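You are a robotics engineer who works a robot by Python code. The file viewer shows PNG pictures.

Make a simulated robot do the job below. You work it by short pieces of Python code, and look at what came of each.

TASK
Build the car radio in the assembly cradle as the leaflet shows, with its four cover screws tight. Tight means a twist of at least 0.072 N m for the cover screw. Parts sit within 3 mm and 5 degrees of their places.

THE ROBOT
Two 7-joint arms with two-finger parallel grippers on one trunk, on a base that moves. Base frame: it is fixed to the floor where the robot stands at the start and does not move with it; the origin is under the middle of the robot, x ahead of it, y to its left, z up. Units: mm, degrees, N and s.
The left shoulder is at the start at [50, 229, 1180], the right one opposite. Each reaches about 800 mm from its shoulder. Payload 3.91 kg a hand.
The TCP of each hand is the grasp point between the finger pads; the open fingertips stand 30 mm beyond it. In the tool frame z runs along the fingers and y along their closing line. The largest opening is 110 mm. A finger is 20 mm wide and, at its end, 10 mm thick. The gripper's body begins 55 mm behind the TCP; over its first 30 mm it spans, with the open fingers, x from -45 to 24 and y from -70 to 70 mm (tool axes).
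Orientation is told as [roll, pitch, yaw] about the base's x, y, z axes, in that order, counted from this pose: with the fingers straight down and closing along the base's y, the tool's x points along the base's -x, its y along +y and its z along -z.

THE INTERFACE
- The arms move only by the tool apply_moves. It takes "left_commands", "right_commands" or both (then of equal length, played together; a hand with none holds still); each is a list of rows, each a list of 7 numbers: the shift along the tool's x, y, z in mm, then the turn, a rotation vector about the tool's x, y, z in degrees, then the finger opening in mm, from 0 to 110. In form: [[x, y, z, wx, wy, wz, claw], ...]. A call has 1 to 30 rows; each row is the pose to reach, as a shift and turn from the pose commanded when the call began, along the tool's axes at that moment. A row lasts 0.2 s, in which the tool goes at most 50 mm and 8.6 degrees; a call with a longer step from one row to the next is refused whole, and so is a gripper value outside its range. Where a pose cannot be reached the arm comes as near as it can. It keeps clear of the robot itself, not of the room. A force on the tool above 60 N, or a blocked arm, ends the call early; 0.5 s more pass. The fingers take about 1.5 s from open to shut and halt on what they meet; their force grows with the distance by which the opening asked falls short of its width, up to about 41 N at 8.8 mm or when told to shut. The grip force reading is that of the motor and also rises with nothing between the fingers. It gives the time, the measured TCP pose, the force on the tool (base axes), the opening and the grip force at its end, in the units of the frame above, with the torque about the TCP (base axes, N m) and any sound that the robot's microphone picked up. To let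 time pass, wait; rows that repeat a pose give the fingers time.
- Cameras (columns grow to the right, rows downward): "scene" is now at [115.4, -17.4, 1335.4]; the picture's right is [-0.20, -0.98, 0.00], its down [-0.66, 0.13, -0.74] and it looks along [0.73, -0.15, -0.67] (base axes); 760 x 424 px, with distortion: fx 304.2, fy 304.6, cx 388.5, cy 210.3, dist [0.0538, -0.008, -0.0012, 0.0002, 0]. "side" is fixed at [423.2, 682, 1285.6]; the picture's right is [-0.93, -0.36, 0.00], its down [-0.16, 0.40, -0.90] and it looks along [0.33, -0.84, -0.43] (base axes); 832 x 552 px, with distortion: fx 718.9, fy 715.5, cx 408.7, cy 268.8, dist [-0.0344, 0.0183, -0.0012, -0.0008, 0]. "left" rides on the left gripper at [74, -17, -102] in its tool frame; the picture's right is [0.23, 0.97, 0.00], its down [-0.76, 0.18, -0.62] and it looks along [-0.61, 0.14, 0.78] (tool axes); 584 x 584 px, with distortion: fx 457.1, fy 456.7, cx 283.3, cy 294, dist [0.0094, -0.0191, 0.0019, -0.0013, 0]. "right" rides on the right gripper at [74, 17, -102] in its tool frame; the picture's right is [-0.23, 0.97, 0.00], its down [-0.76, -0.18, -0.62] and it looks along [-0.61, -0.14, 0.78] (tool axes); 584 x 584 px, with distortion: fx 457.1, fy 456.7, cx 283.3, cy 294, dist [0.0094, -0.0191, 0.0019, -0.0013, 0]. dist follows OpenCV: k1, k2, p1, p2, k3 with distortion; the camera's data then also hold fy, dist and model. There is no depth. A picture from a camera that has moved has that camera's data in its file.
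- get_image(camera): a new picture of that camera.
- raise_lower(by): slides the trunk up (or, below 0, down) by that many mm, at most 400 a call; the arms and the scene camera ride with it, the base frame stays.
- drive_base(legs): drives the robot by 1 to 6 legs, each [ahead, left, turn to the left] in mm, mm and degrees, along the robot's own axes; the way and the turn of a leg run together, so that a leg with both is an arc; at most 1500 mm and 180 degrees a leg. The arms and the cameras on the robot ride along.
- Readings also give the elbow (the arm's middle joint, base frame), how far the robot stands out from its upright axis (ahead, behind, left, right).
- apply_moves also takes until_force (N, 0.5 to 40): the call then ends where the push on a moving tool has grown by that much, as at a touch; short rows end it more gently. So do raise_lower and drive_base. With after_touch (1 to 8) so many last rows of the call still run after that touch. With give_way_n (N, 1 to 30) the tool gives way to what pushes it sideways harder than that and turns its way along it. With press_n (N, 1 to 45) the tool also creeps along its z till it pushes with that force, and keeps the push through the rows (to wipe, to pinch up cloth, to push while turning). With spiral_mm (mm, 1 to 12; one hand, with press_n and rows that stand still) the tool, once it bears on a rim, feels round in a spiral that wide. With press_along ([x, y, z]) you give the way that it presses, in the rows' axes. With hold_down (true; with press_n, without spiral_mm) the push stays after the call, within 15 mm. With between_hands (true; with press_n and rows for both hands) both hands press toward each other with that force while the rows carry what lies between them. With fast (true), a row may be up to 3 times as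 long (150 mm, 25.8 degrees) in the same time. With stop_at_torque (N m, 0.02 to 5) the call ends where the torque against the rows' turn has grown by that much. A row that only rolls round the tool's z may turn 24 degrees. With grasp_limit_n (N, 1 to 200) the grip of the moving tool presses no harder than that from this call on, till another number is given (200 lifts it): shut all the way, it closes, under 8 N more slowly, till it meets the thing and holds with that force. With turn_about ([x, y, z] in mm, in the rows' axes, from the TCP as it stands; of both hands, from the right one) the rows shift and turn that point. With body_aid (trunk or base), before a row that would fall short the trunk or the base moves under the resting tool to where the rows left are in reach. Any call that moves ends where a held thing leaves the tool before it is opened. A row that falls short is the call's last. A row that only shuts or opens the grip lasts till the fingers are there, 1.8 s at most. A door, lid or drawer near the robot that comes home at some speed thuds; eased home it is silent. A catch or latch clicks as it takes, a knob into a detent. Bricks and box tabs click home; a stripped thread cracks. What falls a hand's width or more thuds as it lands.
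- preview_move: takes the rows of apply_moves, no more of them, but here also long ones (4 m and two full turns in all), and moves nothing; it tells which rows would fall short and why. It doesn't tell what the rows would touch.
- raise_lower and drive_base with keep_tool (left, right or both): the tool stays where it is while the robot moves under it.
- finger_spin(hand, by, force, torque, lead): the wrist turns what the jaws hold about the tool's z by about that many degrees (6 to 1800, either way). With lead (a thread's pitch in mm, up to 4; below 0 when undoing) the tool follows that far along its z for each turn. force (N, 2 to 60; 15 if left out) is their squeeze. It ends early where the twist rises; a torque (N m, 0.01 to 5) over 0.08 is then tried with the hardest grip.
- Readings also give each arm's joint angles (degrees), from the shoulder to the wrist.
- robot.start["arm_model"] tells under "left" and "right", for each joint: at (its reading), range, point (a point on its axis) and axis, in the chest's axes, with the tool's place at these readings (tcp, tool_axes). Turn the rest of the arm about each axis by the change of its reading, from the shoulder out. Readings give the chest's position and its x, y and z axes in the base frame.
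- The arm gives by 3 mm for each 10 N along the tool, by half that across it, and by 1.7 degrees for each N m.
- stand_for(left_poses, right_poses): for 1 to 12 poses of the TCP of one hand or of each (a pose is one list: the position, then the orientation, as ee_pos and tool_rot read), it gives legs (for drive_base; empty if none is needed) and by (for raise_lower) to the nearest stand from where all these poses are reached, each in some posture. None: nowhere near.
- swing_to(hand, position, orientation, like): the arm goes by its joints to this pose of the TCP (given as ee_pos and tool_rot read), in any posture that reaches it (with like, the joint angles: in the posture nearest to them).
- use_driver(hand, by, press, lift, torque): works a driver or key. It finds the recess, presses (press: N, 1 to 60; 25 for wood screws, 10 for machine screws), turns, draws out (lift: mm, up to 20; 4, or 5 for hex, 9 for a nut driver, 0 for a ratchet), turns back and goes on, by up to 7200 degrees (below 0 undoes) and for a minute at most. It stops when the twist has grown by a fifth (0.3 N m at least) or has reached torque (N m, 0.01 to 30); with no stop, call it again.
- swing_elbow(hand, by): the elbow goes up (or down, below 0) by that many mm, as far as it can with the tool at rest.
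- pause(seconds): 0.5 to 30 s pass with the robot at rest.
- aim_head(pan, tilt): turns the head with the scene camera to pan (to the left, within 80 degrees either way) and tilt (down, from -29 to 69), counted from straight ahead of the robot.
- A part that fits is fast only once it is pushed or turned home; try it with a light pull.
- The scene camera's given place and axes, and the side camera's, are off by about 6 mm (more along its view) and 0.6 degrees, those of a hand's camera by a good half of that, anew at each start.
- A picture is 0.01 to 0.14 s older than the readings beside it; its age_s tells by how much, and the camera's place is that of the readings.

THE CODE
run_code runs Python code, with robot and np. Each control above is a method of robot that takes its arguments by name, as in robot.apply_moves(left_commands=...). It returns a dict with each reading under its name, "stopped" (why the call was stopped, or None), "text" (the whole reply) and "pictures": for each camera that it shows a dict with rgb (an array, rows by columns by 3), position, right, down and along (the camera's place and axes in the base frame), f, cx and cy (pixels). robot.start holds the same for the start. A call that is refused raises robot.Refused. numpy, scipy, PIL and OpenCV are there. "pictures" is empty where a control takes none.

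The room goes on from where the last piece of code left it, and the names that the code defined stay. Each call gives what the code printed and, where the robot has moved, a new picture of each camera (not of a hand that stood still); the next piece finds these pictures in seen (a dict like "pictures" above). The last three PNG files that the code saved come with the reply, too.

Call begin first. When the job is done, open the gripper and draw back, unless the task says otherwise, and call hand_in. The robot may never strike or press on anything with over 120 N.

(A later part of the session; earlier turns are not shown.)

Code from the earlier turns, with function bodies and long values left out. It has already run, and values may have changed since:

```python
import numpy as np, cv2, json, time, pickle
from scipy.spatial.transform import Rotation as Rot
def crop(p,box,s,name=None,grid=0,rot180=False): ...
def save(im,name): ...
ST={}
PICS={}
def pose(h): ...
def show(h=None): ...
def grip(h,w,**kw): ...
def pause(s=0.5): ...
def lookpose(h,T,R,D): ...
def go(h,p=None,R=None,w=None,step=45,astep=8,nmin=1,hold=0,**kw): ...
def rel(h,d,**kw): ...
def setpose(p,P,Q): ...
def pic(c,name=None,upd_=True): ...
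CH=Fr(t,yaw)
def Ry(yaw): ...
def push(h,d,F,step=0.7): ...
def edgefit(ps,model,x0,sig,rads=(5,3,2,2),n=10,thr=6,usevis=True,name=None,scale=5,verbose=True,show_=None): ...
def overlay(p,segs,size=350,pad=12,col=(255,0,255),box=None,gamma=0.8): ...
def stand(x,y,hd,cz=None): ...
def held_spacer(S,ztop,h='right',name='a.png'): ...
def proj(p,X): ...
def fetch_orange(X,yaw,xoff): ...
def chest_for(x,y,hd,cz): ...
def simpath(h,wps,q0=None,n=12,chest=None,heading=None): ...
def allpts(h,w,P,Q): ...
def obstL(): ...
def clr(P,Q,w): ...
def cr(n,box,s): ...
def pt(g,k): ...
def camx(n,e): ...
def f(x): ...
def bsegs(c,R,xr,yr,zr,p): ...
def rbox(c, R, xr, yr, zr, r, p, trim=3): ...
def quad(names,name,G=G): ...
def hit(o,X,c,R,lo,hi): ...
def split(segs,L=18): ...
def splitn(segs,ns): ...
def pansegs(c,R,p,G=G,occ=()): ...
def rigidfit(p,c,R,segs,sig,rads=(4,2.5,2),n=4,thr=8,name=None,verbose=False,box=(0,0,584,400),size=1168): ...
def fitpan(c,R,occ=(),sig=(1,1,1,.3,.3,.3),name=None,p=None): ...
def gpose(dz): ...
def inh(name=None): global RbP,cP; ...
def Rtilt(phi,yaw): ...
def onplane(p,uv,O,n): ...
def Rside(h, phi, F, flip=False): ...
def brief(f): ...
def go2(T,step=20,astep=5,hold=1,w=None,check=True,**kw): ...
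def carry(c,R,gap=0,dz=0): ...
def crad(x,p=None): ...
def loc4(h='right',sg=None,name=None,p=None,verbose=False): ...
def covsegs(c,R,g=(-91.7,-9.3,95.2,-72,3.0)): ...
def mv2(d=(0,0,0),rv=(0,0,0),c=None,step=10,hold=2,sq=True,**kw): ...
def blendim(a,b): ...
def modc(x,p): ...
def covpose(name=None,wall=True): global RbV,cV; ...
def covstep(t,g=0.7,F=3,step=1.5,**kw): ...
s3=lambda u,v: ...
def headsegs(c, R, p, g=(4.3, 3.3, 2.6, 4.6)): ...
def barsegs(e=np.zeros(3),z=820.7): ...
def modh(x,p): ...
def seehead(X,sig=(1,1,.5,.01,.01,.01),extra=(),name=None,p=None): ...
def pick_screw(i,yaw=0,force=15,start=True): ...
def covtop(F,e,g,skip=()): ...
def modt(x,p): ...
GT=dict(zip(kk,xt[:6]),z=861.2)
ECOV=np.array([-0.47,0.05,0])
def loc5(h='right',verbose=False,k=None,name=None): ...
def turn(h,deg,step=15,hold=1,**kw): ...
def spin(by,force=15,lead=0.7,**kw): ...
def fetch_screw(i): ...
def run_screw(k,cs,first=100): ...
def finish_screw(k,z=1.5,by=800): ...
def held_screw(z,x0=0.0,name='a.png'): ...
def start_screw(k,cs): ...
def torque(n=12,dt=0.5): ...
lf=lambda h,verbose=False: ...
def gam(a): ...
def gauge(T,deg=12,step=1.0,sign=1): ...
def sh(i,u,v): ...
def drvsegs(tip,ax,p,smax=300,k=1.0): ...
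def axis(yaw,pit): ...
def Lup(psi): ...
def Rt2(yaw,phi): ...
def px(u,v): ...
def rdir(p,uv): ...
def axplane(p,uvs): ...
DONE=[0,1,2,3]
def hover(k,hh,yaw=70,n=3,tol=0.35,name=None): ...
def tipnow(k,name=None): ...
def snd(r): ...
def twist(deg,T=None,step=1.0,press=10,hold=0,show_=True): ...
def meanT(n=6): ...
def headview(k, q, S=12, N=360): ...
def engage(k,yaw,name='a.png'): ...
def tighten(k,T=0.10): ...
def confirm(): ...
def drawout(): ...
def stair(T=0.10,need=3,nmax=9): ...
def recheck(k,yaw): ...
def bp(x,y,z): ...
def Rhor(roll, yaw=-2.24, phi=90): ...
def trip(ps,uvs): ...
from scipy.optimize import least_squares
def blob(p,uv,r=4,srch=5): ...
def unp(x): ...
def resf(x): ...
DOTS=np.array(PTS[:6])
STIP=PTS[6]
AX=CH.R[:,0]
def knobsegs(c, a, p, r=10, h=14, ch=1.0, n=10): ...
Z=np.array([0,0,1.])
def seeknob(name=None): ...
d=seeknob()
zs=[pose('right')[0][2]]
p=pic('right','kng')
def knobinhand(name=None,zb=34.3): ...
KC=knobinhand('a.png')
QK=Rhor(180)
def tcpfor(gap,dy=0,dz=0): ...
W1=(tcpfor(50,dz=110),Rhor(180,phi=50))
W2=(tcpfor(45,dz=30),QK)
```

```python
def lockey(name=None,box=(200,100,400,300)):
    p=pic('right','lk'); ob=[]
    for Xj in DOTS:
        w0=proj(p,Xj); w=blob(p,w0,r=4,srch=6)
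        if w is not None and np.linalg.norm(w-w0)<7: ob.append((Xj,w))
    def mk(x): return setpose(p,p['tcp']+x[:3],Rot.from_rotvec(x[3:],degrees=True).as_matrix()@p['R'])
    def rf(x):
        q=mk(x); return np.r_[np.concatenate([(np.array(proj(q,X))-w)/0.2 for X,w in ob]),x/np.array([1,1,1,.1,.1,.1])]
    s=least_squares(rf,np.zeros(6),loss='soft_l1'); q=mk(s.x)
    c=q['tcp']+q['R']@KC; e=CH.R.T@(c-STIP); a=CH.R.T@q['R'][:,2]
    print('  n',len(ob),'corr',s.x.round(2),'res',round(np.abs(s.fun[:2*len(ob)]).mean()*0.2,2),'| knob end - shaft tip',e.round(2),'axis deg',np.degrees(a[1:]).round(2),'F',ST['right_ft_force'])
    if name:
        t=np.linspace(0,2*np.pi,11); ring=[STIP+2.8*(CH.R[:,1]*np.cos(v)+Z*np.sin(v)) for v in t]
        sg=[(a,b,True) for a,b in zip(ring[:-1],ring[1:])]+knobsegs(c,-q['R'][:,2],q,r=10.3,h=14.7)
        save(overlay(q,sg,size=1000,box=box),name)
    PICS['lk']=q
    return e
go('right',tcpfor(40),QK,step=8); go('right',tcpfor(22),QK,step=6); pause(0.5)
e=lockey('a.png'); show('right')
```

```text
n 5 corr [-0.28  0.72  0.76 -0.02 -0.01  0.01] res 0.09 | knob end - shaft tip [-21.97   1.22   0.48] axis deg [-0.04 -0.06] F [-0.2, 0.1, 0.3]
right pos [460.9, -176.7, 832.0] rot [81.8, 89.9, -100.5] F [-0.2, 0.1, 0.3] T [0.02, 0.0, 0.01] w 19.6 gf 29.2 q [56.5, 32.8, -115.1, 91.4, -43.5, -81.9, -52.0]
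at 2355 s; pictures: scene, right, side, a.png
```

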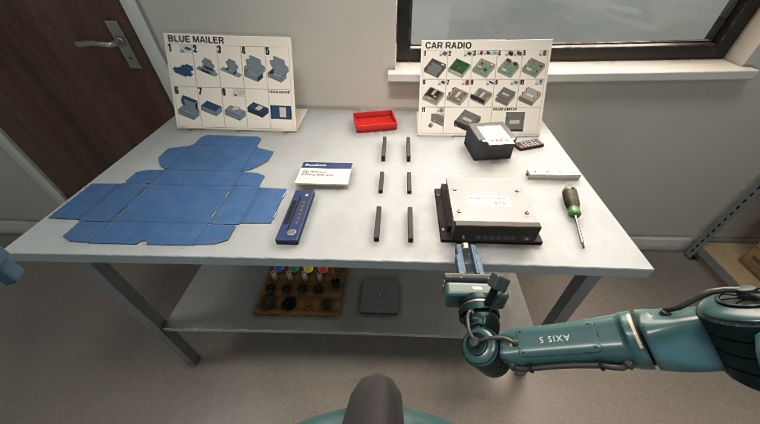

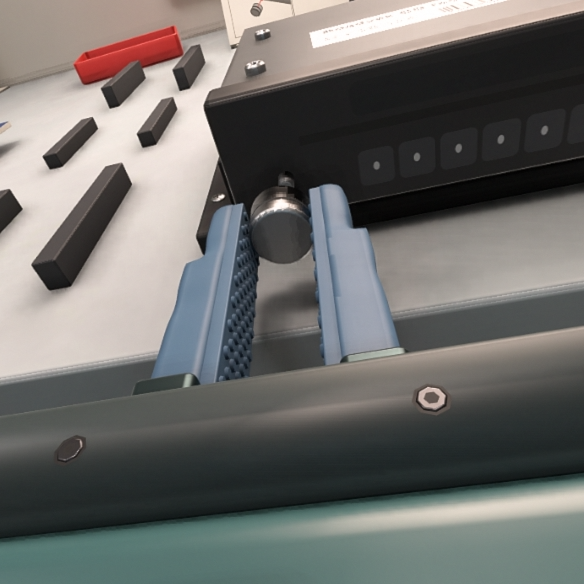

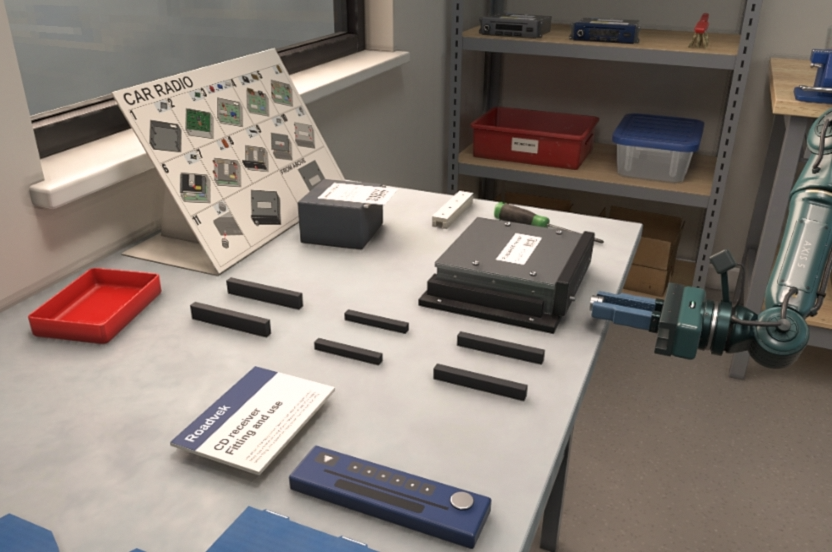

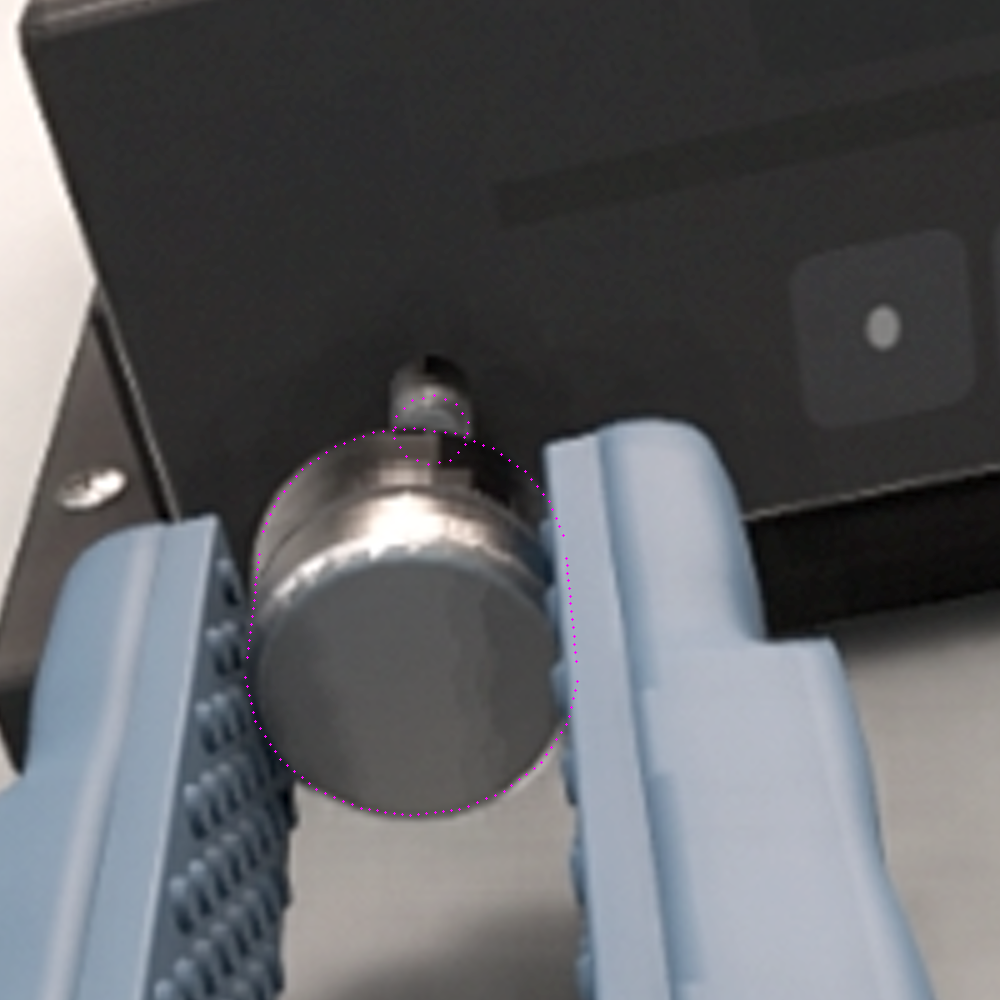

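```python
def chmove(dx,dy,dz,**kw): return rel('right',CH.R@np.array([dx,dy,dz],float),**kw)
chmove(-8-e[0],-e[1],-e[2],step=4); pause(0.5); e=lockey()
chmove(-2.5-e[0],-0.8*e[1],-0.8*e[2],step=2,until_force=3); pause(0.5); e=lockey()
for i in range(5):
    if np.hypot(e[1],e[2])<0.35: break
    chmove(np.clip(-2.2-e[0],-1,0.5),-0.7*e[1],-0.7*e[2]); pause(0.5); e=lockey()
e=lockey('a.png')
ps=pic('side','ks'); crop(ps,(545,270,625,330),12,name='b.png')
```

```text
n 5 corr [-0.32  0.44  0.52  0.03 -0.   -0.01] res 0.13 | knob end - shaft tip [-8.4  -0.29 -0.48] axis deg [-0.08 -0.05] F [-0.5, -0.4, 0.0]
  n 5 corr [-0.41  0.    0.07  0.01 -0.    0.01] res 0.21 | knob end - shaft tip [-2.97  0.08 -0.3 ] axis deg [-0.06 -0.06] F [-0.4, -0.2, -0.9]
  n 5 corr [-0.39  0.03  0.04  0.05 -0.   -0.02] res 0.23 | knob end - shaft tip [-2.95  0.09 -0.34] axis deg [-0.08 -0.06] F [-0.4, -0.2, -0.9]
at 2359 s; pictures: scene, right, side, a.png, b.png
```

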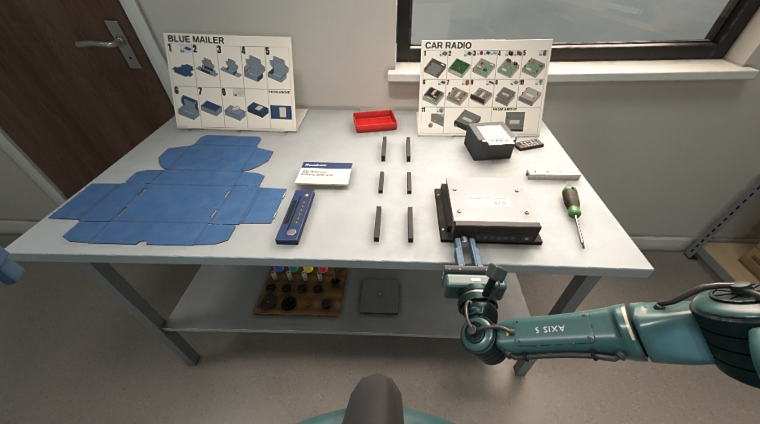

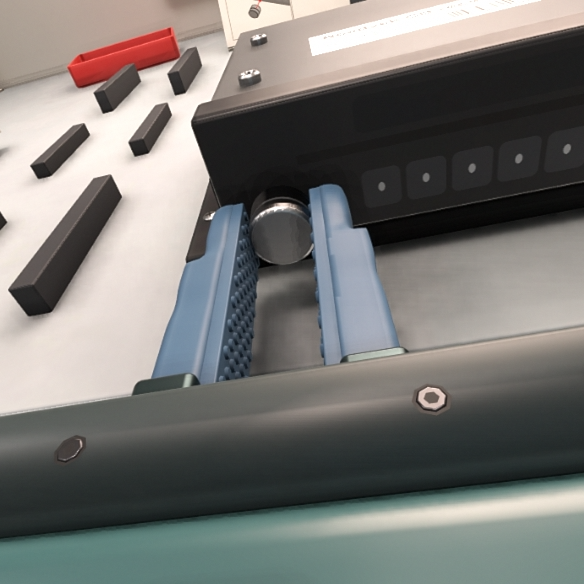

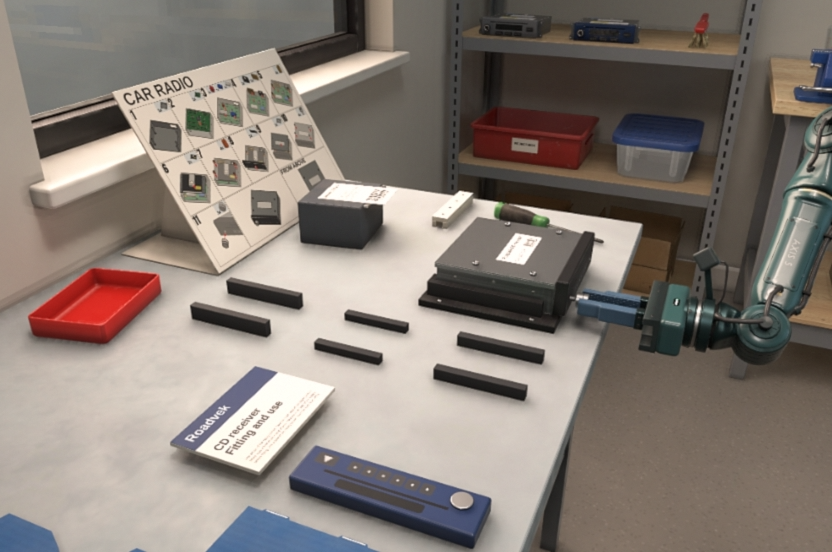

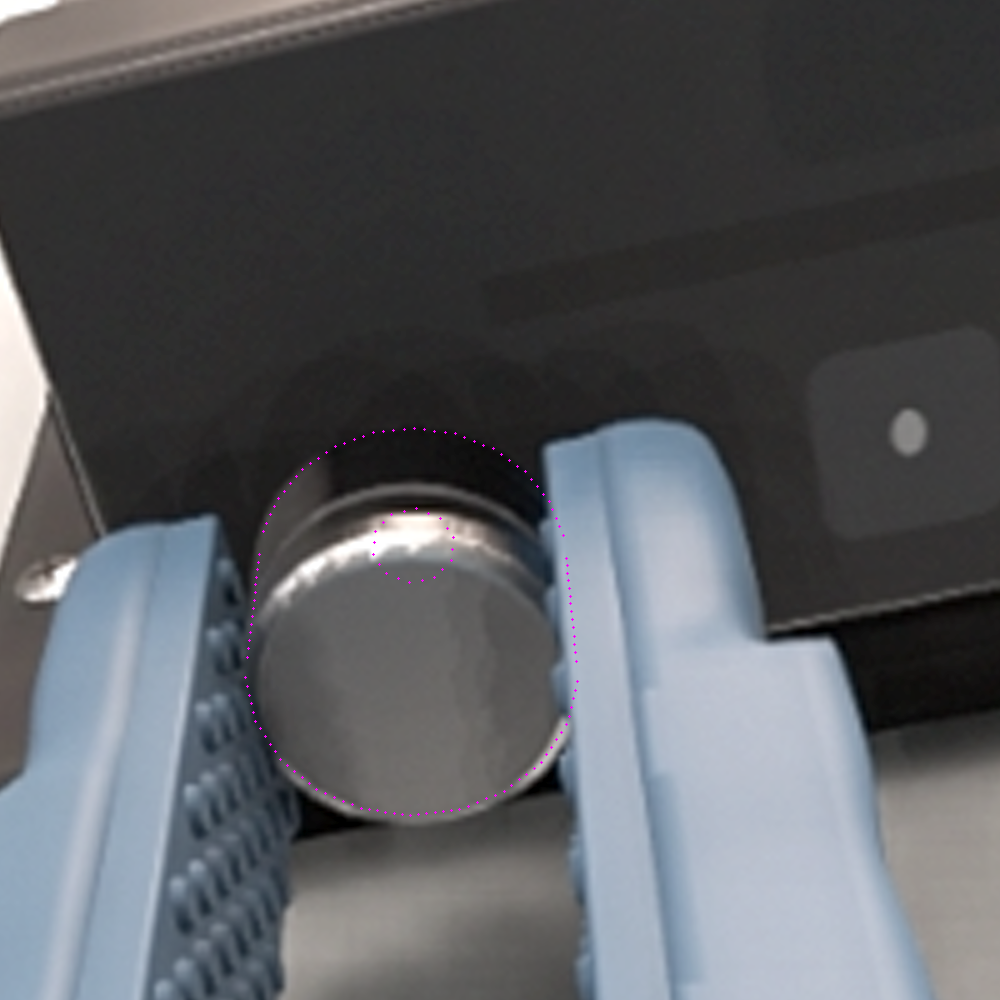

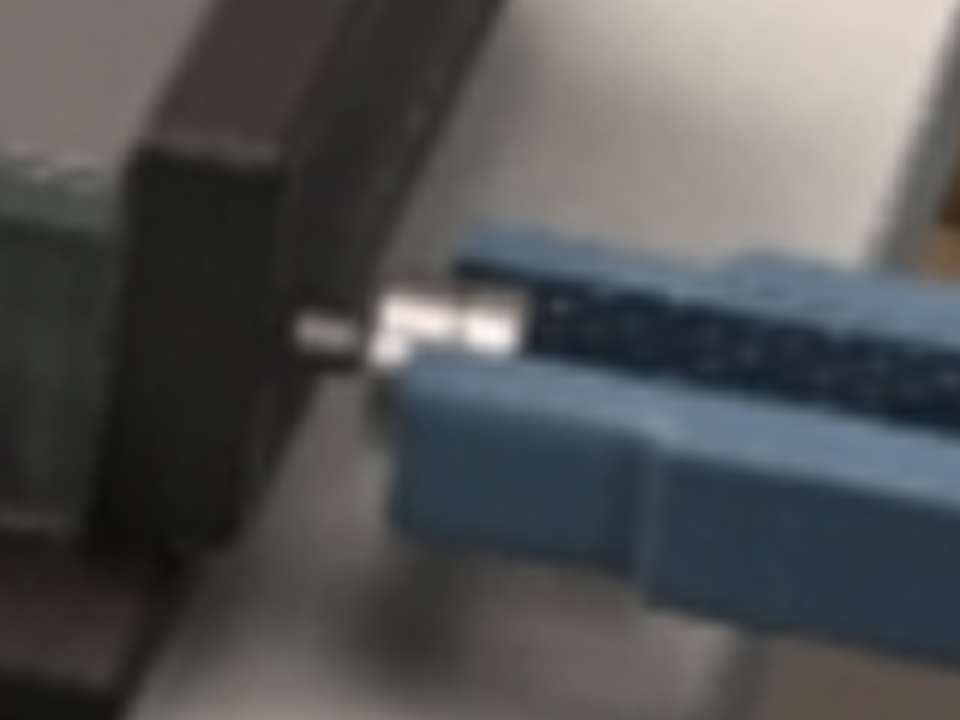

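```python
r=push('right',CH.R@np.array([11,-0.05,0.3]),4,step=0.5); print(snd(r) if isinstance(r,dict) else r); pause(0.6)
e=lockey('a.png')
ps=pic('side','ks'); crop(ps,(545,270,625,330),12,name='b.png')
```

```text
>> stopped in row 13 (right hand): force stop
   push -> [484.6, -178.7, 832.9] [0.0, 0.7, 0.4] [-0.04, -0.02, 0.01] w 19.6
[]
  n 5 corr [-0.36  0.83  0.05 -0.09  0.    0.04] res 0.15 | knob end - shaft tip [ 1.64 -0.18 -0.14] axis deg [-0.17 -0.09] F [-0.2, -0.6, 0.3]
at 2362 s; pictures: scene, right, side, a.png, b.png
```

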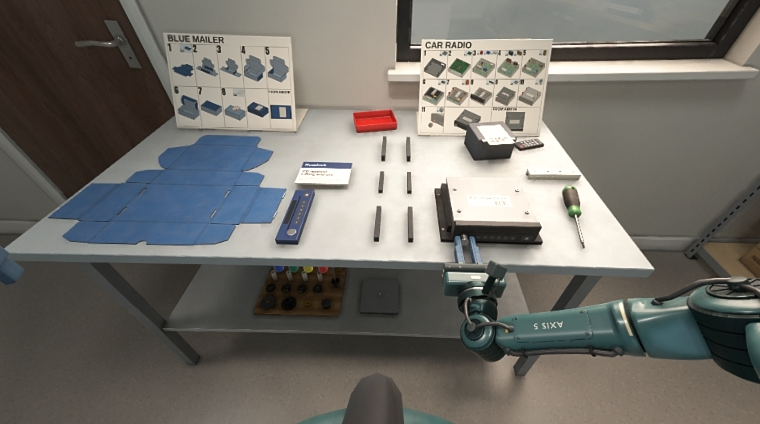

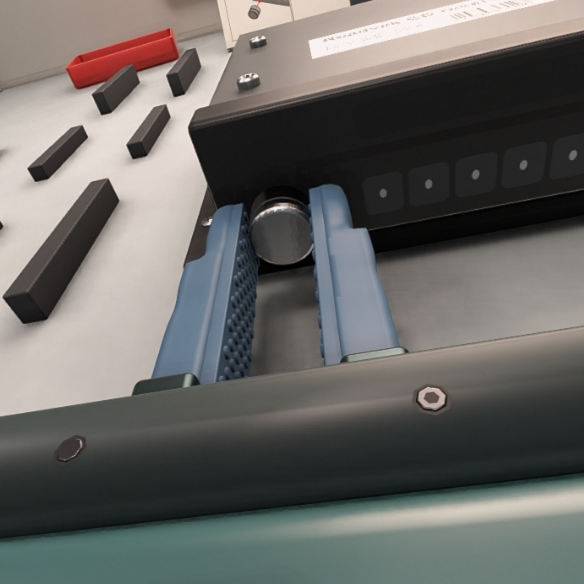

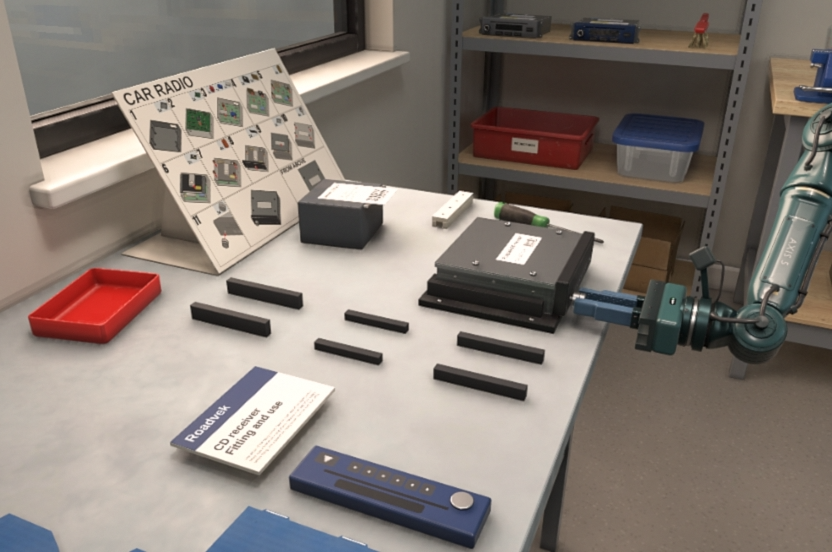

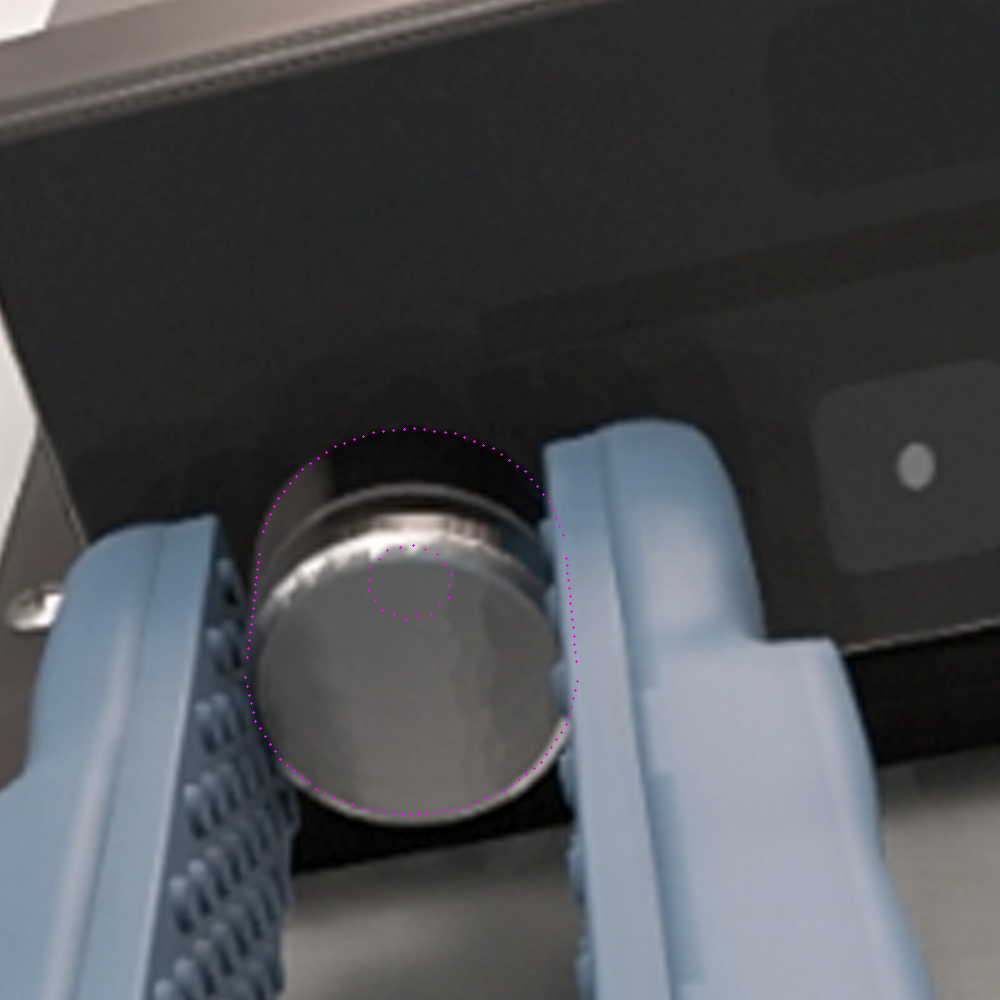

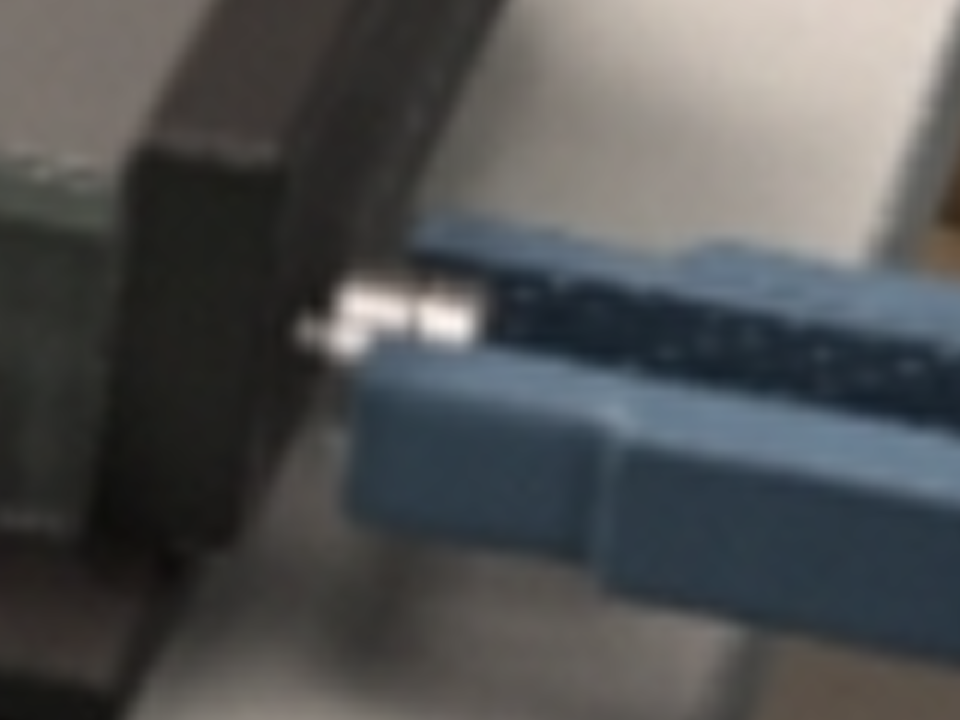

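```python
r=push('right',CH.R@np.array([9,0.1,0.1]),12,step=0.5); print(snd(r)); pause(0.6)
e=lockey('a.png')
ps=pic('side','ks'); crop(ps,(545,270,625,330),12,name='b.png')
```

```text
>> heard: snap
   push -> [488.3, -177.5, 832.5] [-7.8, -1.5, 0.6] [0.0, -0.08, -0.04] w 19.6
['heard: snap']
  n 4 corr [-0.46 -0.18  0.09  0.02 -0.   -0.02] res 0.19 | knob end - shaft tip [ 6.18 -0.07  0.28] axis deg [-0.3   0.05] F [-8.3, -1.2, 1.6]
at 2367 s; pictures: scene, right, side, a.png, b.png
```

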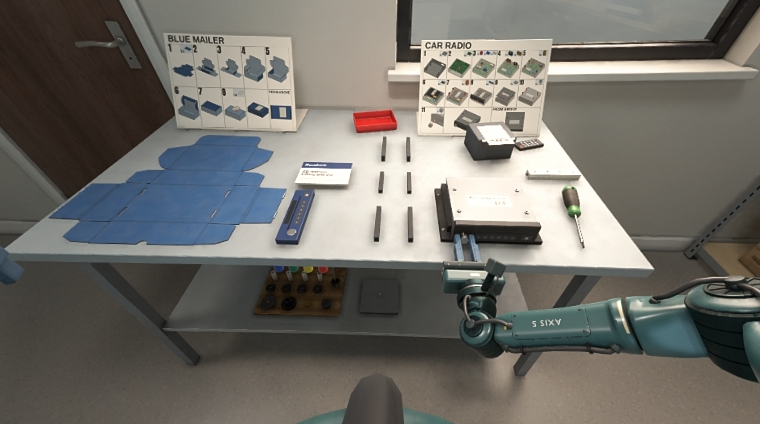

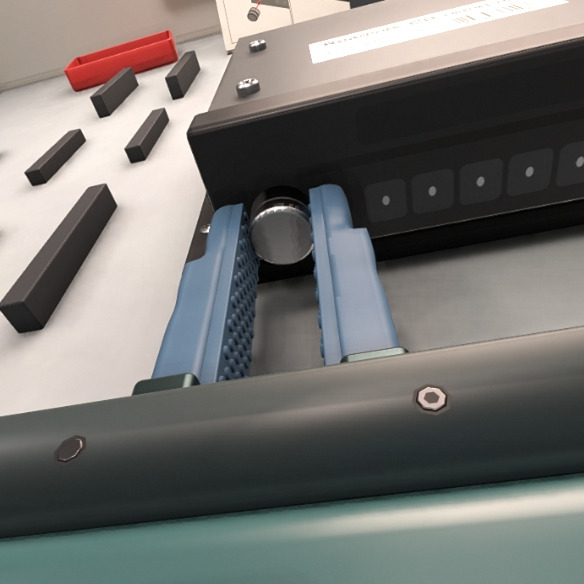

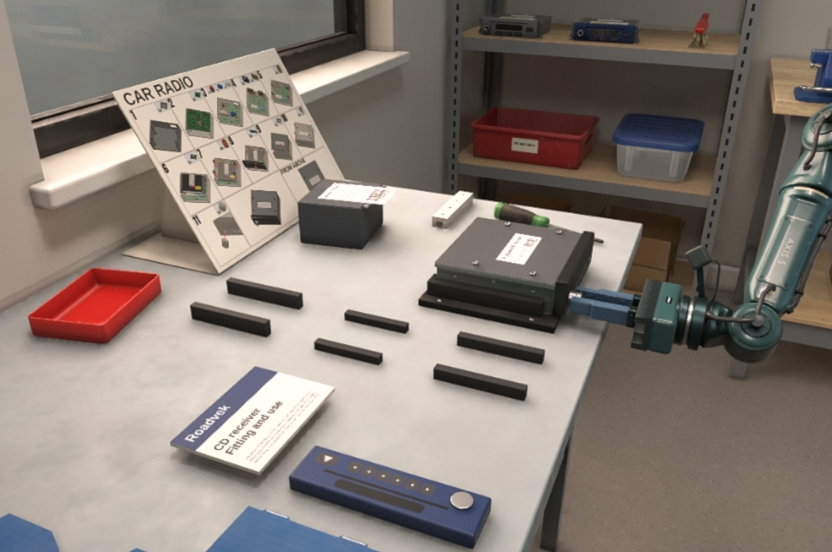

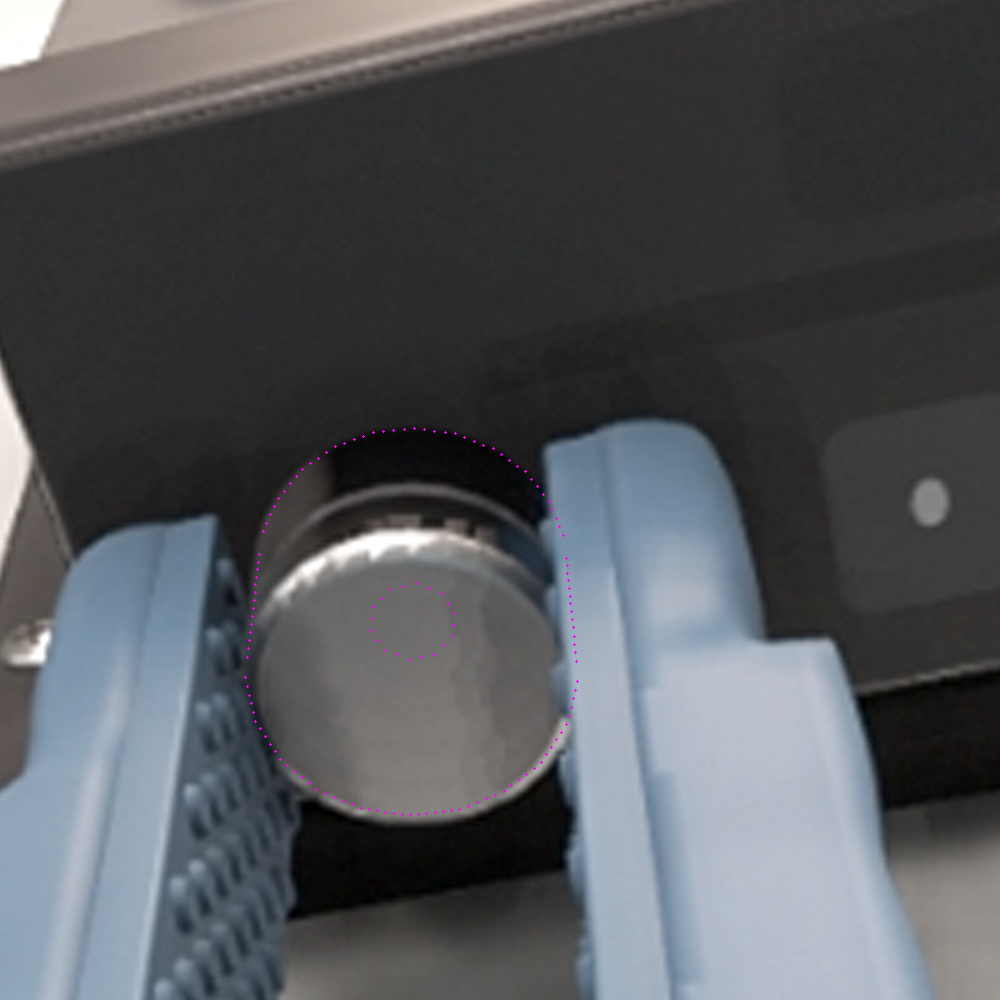

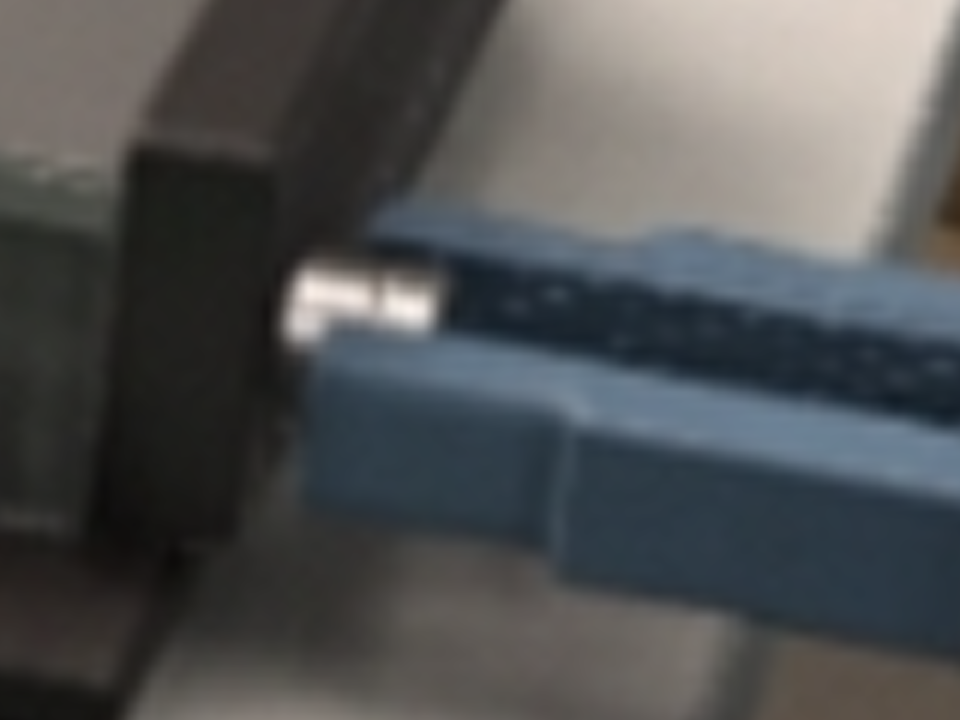

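```python
r=push('right',CH.R@np.array([1.6,0.4,0]),6,step=0.4); print(snd(r)); pause(0.5)
e=lockey()
f=-ST['right_ft_force'][0]
if f>5: chmove(-(f-3)*0.3,0,0,step=0.7); pause(0.5); e=lockey()
r=grip('right',30); pause(0.5); show('right')
chmove(-25,0,0,step=4); pause(0.5)
p=pic('right','kd'); crop(p,(180,90,400,310),4,name='a.png')
ps=pic('side','ks'); crop(ps,(545,270,625,330),12,name='b.png')
```

```text
push -> [488.4, -177.5, 832.4] [-12.9, -1.5, 2.1] [0.01, -0.12, -0.07] w 19.6
[]
  n 4 corr [-1.74 -0.36  0.05 -0.04  0.    0.  ] res 0.17 | knob end - shaft tip [5.87 0.01 0.31] axis deg [-0.15  0.06] F [-12.3, -1.4, 2.9]
  n 4 corr [ 0.57 -0.38  0.01  0.04 -0.   -0.01] res 0.16 | knob end - shaft tip [ 6.07 -0.01  0.29] axis deg [-0.21  0.06] F [-6.4, -0.5, 1.2]
right pos [490.1, -177.5, 833.3] rot [85.1, 89.8, -97.3] F [-0.4, 0.4, 0.0] T [-0.01, -0.01, 0.02] w 29.7 gf 0.0 q [58.3, 31.0, -114.7, 86.2, -41.8, -78.0, -50.2]
at 2374 s; pictures: scene, right, side, a.png, b.png
```

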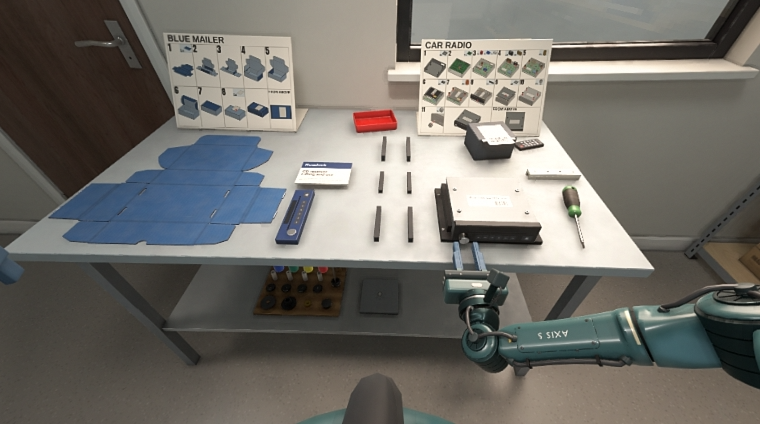

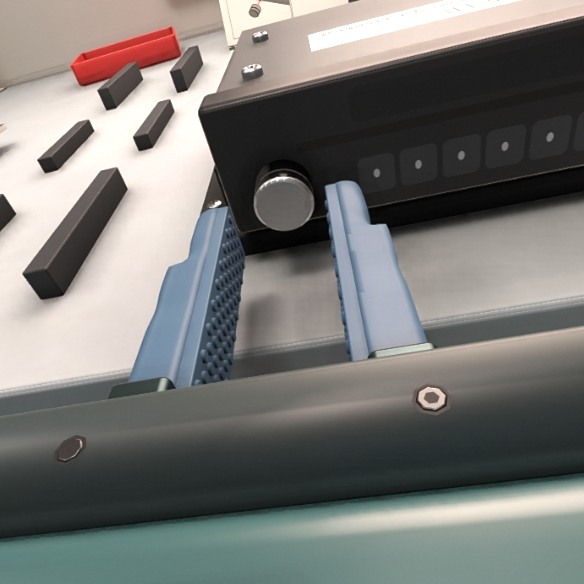

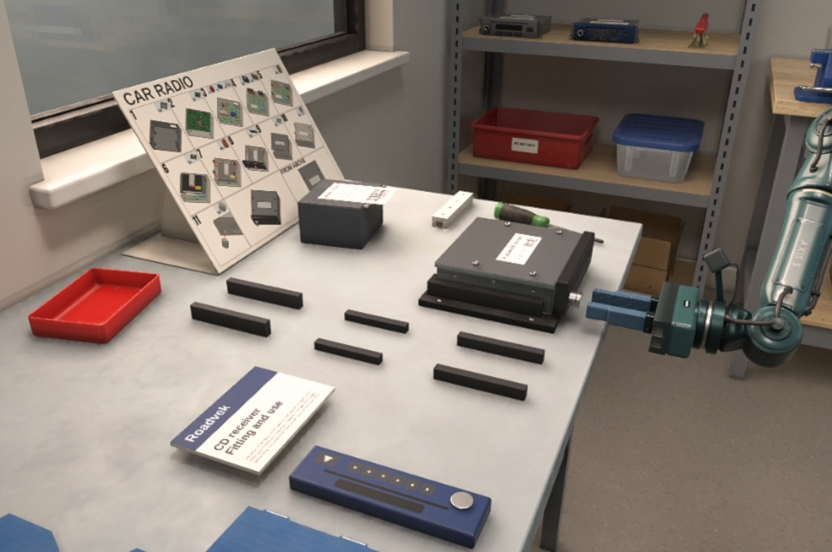

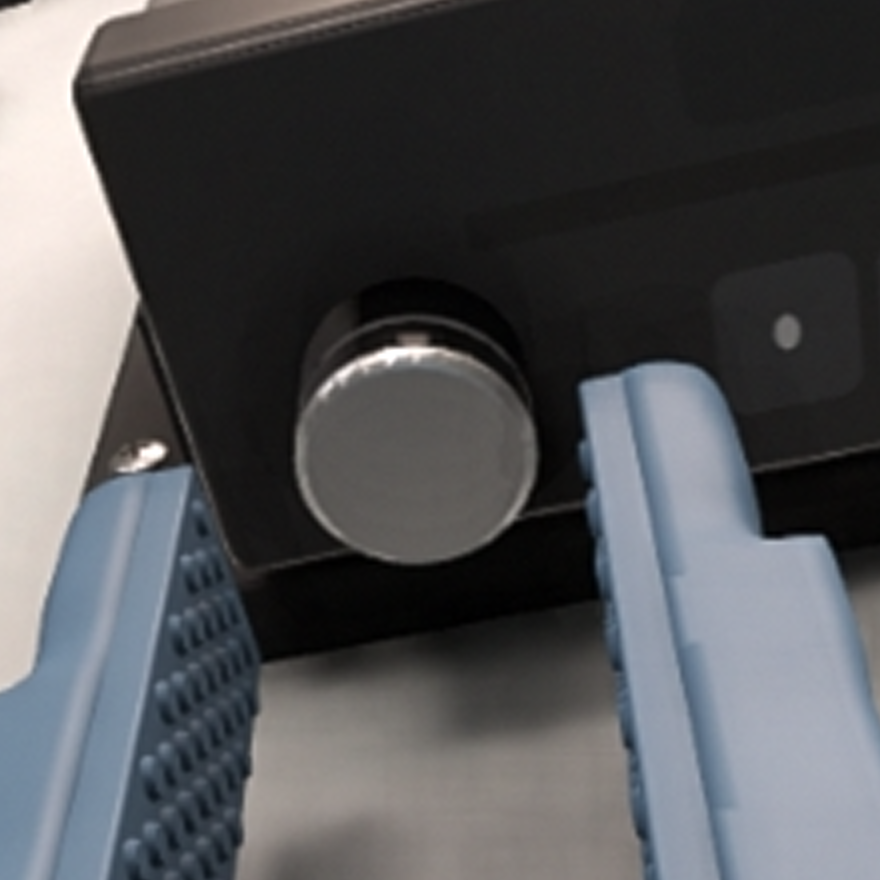

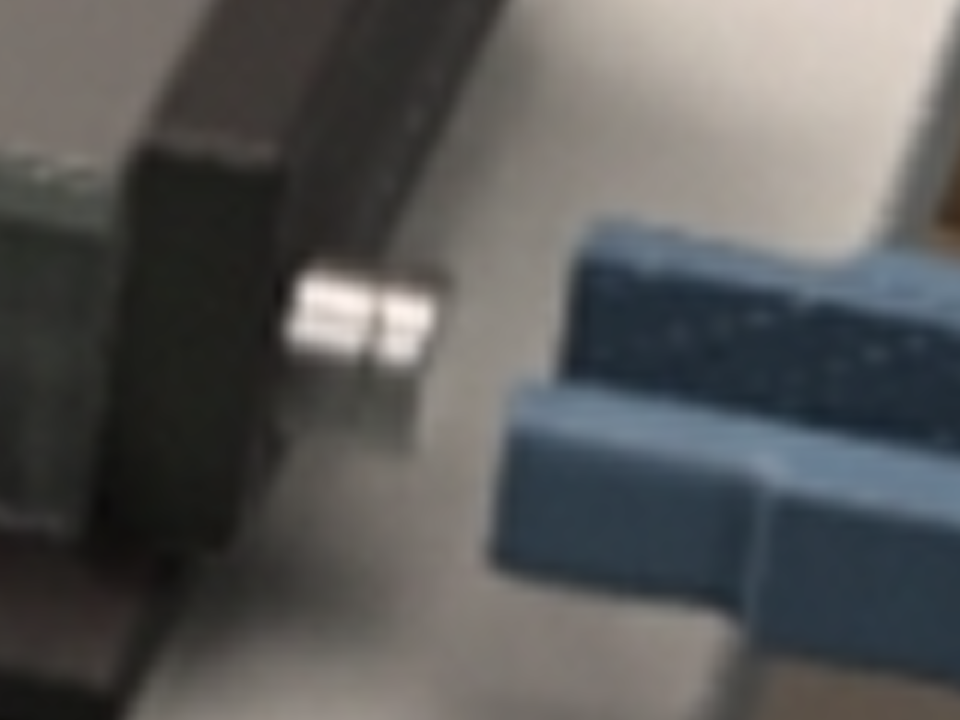

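```python
go('right',*W2,step=15); go('right',*W1,w=100,step=25,astep=6)
go('right',np.array([420,-200,1010.]),Ry(178),step=25,astep=6)
stand(60,-60,0,1180)
KW=STIP+AX*(-1)
P,Q=lookpose('right',KW,Ry(88),200); P=P+AX*0; print(P.round(),simpath('right',[pose('right'),(P,Q)]))
go('right',P+[0,0,40],Q,step=30); go('right',P,Q,step=20); pause(0.5); p=pic('right','fin0')
q=loc4('right',covtop(CH,ECOV,GT,skip=DONE),p=p,verbose=True)
u,v=np.round(proj(q,KW)).astype(int)
im=overlay(q,knobsegs(STIP+AX*6.0,-AX,q,r=10.3,h=15),size=900,box=(u-70,v-70,u+70,v+70),gamma=0.6); save(im,'a.png')
P,Q=lookpose('right',CH.w([-10,0,860]),Ry(0),330); go('right',P,Q,step=30); pause(0.5); p=pic('right','fin1')
q=loc4('right',covtop(CH,ECOV,GT,skip=DONE),p=p,verbose=True,name='b.png')
```

```text
base [60.7, -59.7, -0.9] chest [63.1, -57.0, 1182.4]
[ 513. -190.  930.] (array([ 88.,  35., -99., 101.,  87., -80., -22.]), np.float64(0.0), 27, array([ 373., -451., 1171.]))
fit [ 1.15 -0.05  0.31  0.01 -0.   -0.05] n 30 med px 0.05
fit [ 0.77 -0.38  0.43 -0.01 -0.04 -0.17] n 126 med px 0.23
at 2389 s; pictures: scene, right, left, side, a.png, b.png
```

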